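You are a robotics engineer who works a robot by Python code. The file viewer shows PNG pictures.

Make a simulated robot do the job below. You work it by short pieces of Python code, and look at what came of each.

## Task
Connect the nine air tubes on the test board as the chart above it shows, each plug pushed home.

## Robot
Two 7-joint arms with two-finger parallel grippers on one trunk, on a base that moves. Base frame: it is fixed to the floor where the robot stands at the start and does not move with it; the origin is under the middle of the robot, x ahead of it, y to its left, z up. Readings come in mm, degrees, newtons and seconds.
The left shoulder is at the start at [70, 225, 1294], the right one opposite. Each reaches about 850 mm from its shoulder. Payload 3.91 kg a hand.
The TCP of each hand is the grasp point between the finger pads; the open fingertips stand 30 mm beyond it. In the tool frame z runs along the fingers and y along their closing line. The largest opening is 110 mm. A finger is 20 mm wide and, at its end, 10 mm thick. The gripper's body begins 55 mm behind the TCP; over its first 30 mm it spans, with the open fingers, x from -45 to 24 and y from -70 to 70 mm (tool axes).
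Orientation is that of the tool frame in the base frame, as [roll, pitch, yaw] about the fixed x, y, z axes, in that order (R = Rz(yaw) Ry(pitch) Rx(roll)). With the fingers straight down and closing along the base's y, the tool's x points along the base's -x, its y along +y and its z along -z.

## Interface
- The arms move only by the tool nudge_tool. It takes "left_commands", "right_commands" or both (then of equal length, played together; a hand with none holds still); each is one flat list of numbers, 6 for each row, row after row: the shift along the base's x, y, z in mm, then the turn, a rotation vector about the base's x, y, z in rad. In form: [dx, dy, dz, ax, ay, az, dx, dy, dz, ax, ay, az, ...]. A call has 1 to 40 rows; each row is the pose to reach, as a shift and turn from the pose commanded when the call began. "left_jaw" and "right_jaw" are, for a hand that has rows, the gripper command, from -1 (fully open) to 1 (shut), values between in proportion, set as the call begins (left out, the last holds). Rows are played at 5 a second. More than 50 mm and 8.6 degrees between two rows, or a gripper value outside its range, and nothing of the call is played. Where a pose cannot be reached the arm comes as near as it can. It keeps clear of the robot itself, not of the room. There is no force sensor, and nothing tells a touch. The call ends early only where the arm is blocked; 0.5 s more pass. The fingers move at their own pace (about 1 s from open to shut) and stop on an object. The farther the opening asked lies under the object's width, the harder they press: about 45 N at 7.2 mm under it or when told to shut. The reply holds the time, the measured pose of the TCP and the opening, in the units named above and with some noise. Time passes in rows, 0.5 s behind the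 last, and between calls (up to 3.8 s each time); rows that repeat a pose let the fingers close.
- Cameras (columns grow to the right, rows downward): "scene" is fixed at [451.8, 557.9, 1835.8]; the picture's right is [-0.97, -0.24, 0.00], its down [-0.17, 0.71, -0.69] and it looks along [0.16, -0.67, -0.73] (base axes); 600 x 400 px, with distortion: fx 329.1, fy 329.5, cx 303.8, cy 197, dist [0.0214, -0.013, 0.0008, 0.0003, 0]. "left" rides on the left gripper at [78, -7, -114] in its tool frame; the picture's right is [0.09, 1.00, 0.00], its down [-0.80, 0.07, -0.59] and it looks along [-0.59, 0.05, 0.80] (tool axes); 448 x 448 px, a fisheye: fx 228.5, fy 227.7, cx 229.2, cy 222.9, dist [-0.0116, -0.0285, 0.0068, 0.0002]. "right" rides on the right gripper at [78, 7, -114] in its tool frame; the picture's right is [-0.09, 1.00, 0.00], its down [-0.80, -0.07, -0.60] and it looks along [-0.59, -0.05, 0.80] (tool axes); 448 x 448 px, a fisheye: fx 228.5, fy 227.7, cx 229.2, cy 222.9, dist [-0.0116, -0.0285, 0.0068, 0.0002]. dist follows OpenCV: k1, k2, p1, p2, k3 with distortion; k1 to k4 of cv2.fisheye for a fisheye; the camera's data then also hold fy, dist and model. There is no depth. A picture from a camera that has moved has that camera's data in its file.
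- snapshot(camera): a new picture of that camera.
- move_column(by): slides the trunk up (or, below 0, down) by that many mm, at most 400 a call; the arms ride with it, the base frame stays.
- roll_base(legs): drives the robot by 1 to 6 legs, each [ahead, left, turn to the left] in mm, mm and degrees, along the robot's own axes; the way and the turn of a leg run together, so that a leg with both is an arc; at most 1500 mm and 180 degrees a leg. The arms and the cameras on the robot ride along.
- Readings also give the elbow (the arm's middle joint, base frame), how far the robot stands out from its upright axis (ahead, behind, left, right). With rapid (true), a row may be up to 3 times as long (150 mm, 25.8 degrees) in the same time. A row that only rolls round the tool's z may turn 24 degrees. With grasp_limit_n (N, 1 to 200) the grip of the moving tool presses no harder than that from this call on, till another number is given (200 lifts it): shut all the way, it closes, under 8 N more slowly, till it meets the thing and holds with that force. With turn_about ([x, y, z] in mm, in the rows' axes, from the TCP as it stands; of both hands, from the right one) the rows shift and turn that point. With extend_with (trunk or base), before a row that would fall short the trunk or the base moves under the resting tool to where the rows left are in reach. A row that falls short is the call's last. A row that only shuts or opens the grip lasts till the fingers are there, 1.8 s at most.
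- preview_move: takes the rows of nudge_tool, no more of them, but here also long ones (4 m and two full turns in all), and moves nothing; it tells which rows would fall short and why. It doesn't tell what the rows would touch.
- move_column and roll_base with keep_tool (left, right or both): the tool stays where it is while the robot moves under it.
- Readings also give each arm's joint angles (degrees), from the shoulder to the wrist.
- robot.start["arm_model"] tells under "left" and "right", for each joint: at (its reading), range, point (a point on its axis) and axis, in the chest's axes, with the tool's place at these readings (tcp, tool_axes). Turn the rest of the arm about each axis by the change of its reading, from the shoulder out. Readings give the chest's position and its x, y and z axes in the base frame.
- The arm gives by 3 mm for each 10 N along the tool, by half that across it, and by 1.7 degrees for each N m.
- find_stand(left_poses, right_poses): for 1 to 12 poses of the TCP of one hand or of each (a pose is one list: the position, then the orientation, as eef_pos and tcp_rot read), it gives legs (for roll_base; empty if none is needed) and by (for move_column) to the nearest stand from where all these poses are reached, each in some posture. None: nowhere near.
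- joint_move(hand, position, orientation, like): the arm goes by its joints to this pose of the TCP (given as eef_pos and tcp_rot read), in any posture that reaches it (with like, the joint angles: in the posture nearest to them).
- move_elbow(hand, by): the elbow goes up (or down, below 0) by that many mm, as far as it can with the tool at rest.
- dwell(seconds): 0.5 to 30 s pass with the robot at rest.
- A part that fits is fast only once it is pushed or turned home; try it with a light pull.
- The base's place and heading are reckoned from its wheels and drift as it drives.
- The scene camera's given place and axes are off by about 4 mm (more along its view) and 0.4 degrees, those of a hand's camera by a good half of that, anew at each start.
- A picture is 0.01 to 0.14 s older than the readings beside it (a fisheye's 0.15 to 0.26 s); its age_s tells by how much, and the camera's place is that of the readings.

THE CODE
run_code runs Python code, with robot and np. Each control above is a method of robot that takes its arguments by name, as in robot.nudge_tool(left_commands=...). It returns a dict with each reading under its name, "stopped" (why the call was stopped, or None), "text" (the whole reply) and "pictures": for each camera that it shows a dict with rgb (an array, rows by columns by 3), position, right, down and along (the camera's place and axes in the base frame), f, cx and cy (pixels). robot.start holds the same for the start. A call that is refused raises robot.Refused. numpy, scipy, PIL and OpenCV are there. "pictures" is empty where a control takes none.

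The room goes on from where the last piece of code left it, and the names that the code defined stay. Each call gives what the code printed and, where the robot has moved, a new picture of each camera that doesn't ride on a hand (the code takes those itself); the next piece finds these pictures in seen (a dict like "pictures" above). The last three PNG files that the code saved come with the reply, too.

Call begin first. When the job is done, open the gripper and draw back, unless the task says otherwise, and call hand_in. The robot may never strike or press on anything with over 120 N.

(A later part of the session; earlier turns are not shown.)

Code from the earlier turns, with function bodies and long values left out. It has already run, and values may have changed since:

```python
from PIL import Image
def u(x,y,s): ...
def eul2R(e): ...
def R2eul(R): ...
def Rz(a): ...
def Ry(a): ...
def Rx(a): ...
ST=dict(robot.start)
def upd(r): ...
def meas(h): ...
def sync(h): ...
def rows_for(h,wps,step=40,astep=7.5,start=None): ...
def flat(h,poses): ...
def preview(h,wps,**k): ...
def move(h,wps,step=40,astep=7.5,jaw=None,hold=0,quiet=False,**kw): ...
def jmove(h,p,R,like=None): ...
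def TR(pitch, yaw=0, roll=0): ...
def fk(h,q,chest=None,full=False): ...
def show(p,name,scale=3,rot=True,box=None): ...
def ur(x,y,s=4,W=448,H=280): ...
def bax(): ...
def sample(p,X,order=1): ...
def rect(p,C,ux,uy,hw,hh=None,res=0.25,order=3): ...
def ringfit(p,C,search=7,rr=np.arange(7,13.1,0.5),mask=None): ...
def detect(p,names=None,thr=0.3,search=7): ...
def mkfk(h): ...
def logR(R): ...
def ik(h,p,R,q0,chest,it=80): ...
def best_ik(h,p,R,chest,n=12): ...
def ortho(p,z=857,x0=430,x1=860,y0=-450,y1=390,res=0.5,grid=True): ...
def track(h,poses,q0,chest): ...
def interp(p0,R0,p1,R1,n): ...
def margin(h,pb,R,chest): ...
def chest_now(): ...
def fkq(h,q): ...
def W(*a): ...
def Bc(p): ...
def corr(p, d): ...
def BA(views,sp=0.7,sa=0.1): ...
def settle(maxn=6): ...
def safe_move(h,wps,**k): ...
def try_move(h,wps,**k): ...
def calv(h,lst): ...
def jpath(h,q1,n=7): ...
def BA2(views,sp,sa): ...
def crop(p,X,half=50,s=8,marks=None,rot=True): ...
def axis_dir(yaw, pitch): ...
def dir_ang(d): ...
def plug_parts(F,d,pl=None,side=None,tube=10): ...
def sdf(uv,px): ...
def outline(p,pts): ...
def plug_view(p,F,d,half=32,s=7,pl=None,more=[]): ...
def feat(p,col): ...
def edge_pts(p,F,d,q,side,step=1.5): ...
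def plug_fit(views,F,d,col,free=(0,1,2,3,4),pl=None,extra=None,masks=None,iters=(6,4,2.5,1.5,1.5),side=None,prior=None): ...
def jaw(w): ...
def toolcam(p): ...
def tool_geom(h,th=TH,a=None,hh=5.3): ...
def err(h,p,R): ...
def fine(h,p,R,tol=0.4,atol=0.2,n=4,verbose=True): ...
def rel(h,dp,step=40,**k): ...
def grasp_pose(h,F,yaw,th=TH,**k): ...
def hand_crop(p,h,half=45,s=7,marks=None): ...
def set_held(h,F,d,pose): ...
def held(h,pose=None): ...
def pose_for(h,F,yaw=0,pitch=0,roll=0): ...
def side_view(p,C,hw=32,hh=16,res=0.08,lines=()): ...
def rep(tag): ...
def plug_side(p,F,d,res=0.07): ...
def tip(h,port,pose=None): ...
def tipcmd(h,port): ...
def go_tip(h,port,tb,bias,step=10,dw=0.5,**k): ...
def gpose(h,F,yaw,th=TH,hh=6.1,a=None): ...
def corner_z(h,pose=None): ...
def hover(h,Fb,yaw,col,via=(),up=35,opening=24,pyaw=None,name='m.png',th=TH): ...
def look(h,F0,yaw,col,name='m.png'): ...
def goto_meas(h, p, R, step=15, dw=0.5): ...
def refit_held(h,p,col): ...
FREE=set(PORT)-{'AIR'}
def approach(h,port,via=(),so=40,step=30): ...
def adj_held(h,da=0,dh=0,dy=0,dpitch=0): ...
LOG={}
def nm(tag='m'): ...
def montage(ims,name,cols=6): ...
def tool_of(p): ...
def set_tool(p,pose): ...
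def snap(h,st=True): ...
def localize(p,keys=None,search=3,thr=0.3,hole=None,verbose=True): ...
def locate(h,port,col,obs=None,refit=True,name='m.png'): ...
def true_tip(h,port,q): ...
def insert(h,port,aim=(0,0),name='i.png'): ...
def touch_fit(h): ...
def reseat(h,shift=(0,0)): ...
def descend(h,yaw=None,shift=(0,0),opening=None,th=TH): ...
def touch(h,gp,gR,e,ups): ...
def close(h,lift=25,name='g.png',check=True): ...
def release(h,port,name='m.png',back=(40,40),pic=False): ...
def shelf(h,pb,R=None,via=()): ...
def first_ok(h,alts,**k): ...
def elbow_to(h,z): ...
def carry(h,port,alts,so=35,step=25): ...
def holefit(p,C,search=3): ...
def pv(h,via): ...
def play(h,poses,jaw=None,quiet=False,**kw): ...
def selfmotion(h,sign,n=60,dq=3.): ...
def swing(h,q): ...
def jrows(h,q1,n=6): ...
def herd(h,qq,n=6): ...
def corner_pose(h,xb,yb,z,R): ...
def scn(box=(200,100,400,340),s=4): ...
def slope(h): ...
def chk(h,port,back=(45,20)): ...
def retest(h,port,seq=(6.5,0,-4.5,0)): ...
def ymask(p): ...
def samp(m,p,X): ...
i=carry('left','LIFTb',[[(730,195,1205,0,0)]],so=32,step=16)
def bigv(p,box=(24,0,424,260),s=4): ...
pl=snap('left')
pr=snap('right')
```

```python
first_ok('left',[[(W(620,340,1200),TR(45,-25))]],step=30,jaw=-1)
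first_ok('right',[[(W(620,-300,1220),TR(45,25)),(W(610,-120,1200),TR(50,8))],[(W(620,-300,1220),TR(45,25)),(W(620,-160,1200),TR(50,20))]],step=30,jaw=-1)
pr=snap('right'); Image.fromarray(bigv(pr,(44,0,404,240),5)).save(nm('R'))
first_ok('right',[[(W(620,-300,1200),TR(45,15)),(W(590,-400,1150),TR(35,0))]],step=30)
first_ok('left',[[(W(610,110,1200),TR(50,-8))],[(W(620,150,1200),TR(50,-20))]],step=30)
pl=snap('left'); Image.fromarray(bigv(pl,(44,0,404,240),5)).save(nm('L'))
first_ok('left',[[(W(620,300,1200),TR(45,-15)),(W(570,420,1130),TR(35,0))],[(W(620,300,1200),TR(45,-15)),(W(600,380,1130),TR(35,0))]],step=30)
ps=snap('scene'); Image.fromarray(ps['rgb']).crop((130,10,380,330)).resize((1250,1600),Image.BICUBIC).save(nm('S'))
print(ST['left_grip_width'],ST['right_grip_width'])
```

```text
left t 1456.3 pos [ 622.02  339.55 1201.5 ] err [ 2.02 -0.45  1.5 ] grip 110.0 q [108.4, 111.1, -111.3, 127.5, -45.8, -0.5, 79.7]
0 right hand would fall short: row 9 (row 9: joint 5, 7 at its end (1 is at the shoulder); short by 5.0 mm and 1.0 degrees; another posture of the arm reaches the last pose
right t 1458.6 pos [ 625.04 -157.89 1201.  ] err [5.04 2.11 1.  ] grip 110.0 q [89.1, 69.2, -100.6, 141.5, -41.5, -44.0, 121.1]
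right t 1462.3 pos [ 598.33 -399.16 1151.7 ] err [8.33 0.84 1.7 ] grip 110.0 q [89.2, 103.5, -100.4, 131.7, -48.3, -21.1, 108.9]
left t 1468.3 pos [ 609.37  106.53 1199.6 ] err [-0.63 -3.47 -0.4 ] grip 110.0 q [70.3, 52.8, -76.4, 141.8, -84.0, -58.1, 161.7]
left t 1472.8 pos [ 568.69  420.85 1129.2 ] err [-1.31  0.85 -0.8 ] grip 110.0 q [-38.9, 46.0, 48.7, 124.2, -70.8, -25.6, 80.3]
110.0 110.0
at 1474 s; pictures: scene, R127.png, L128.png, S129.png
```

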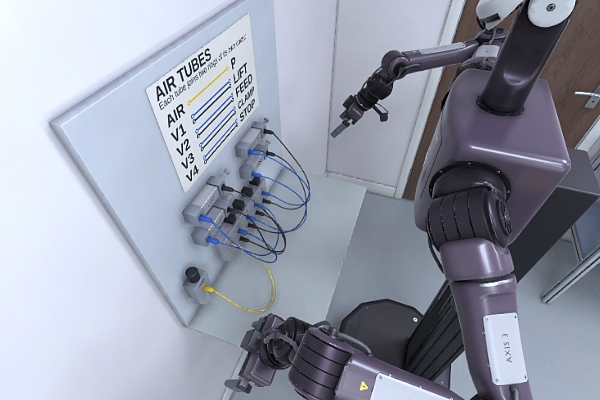

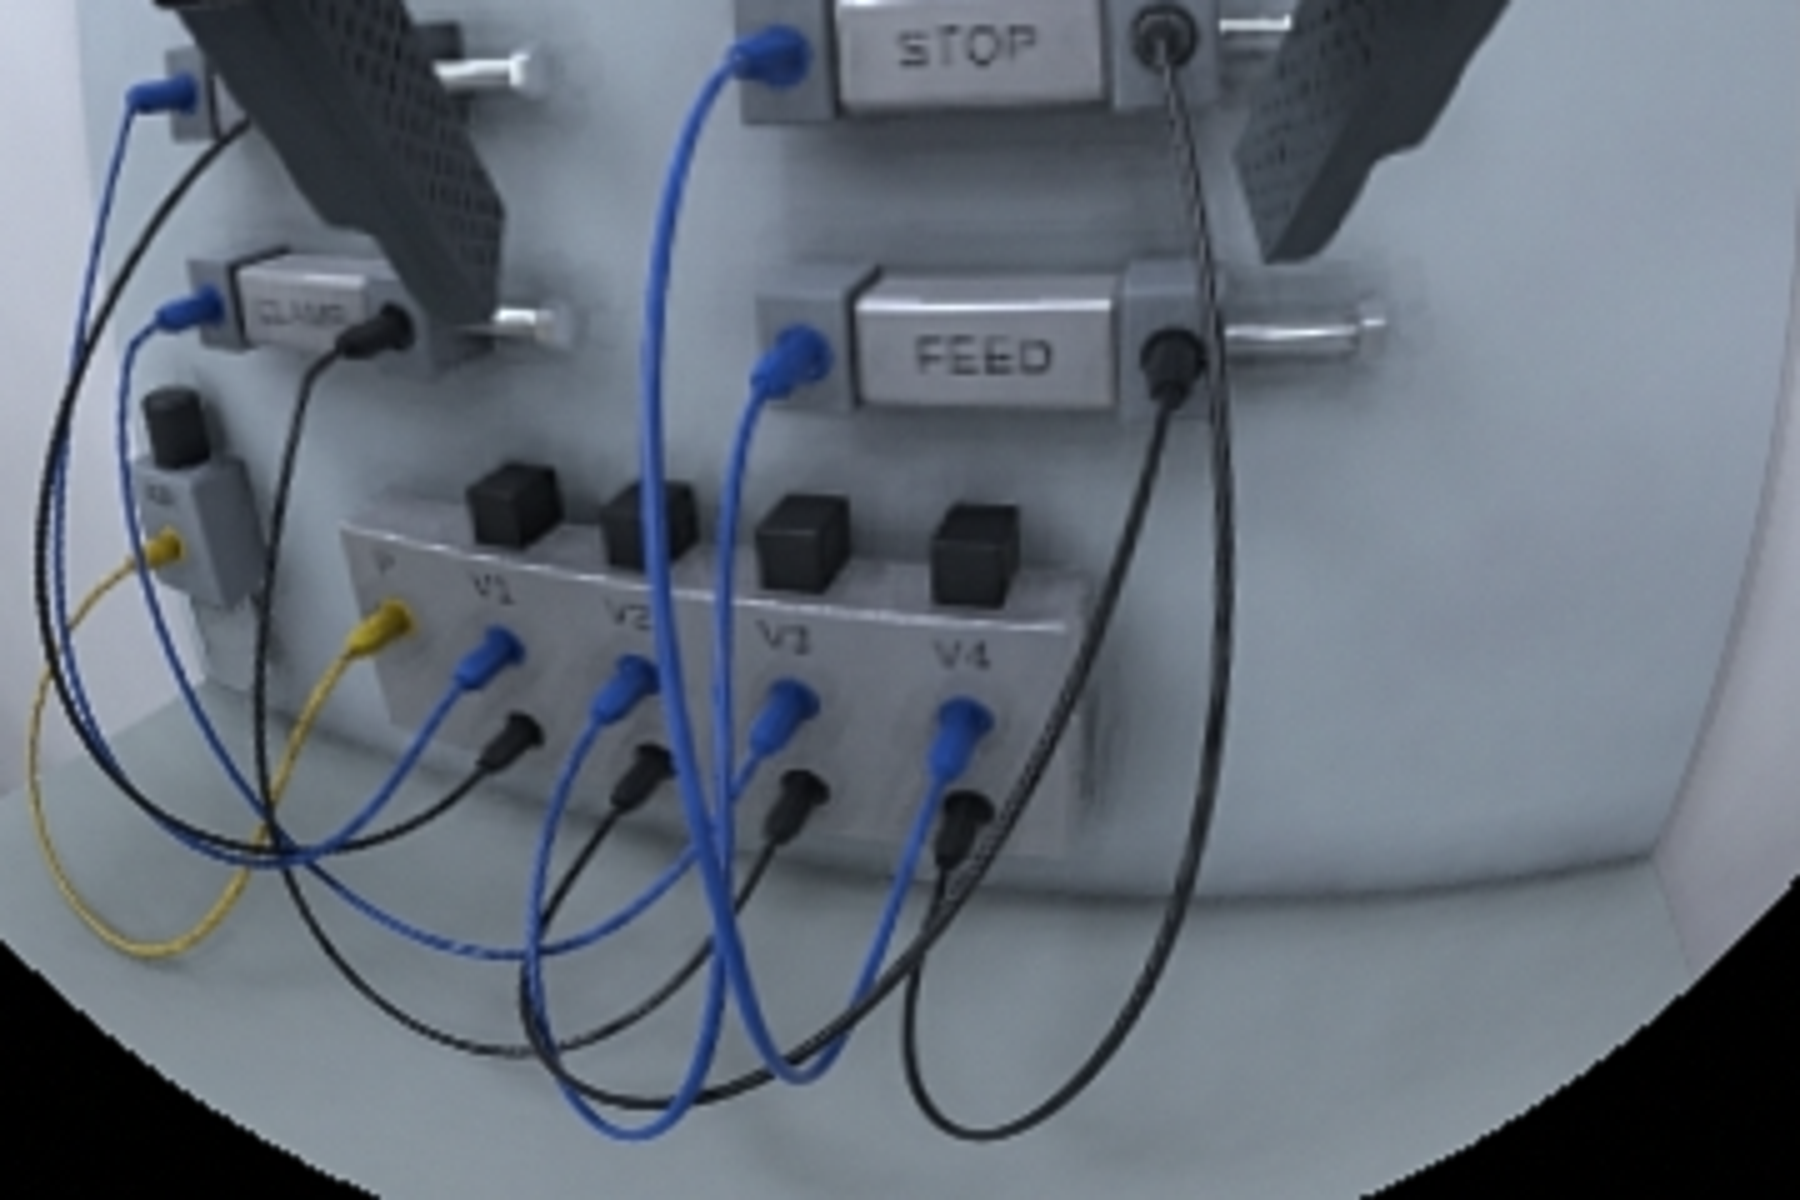

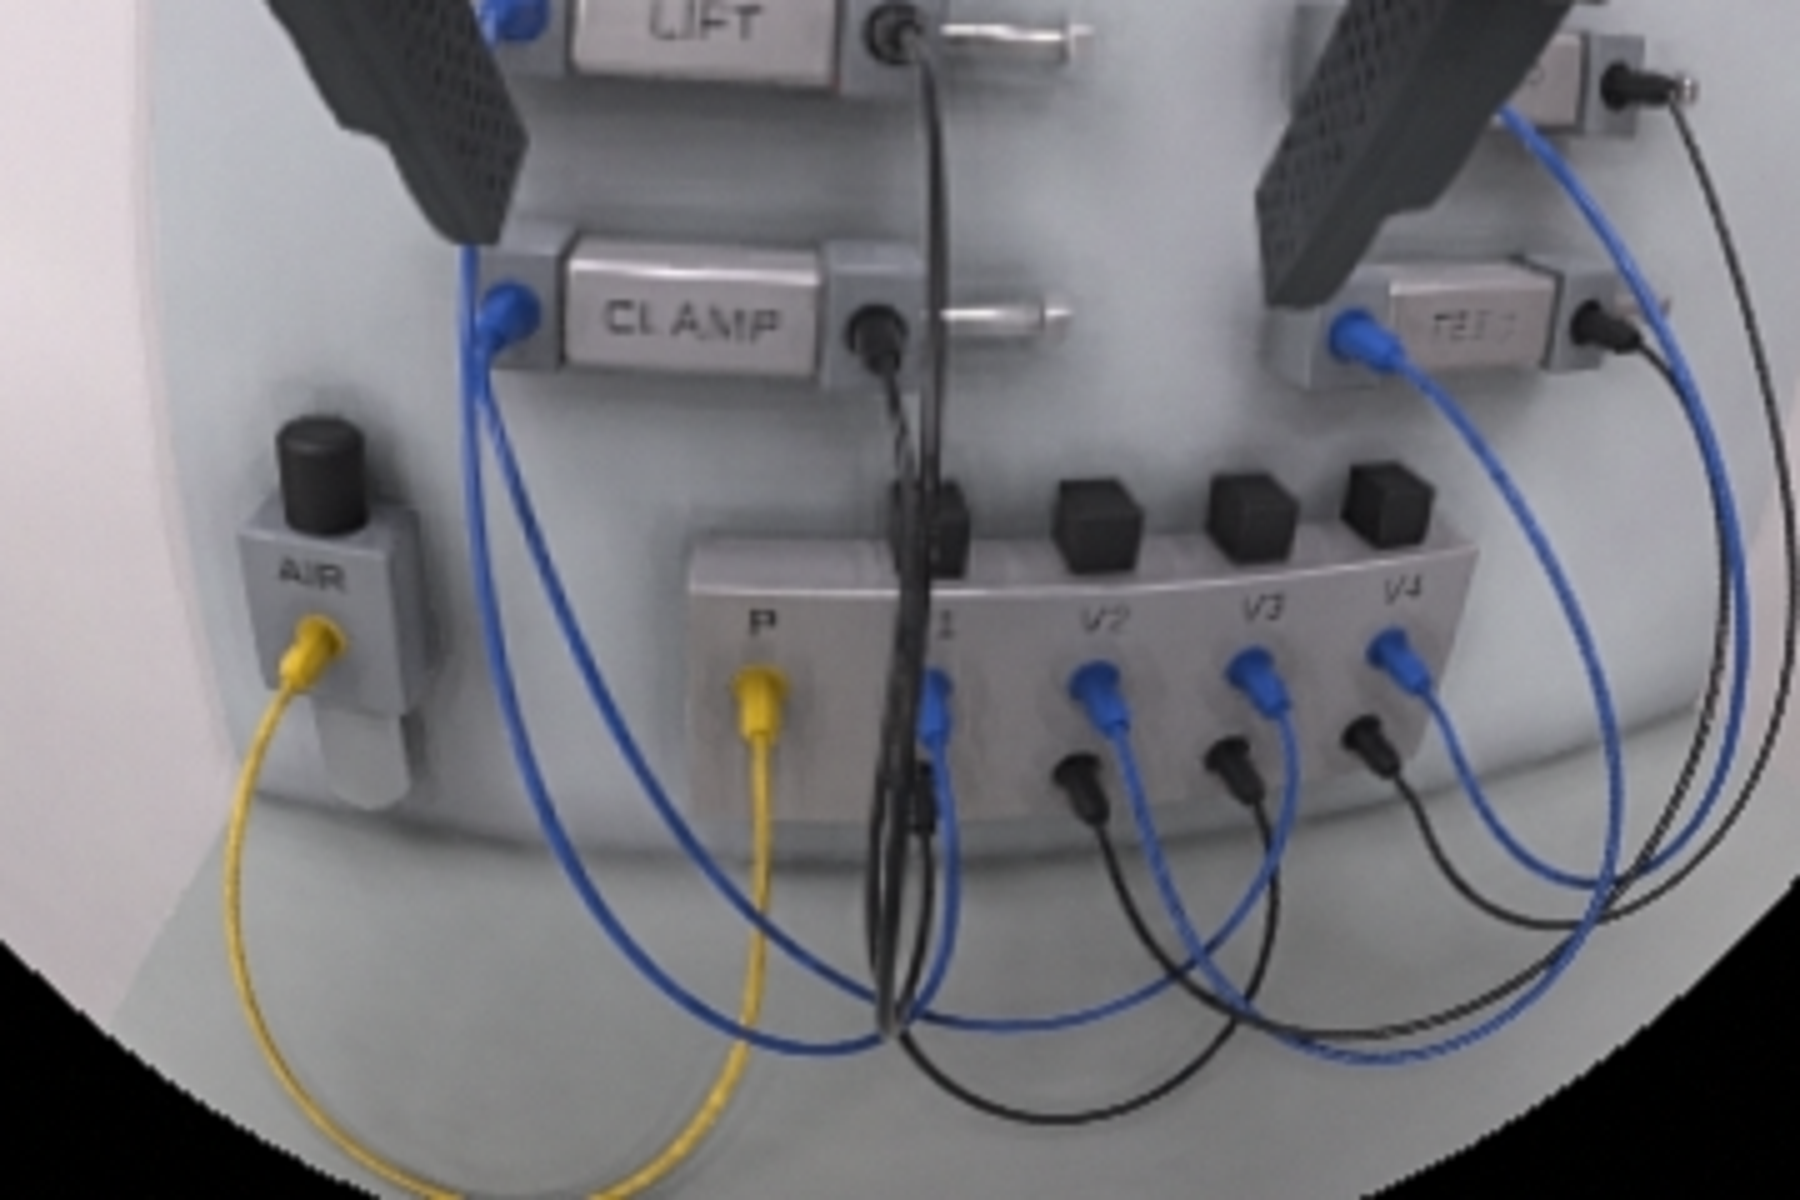

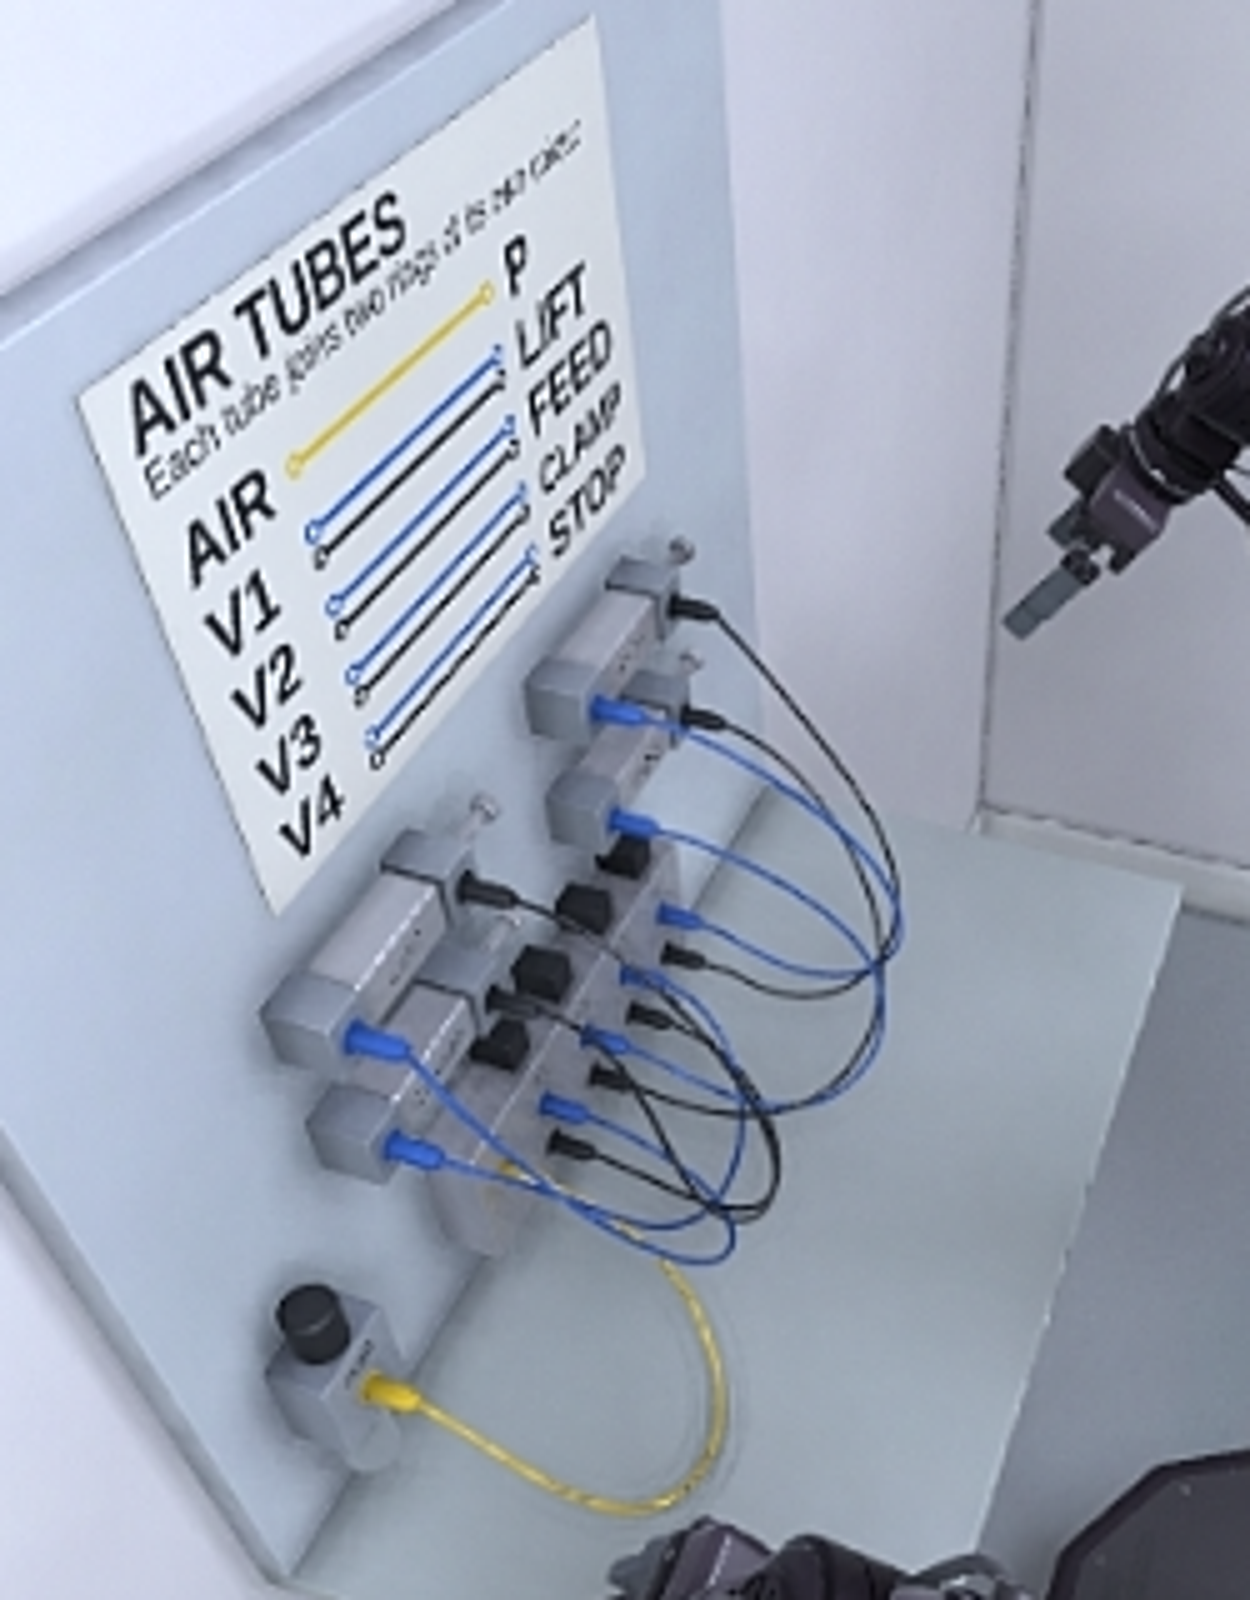

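Request:
hand_in()

```text
Handed in.
```

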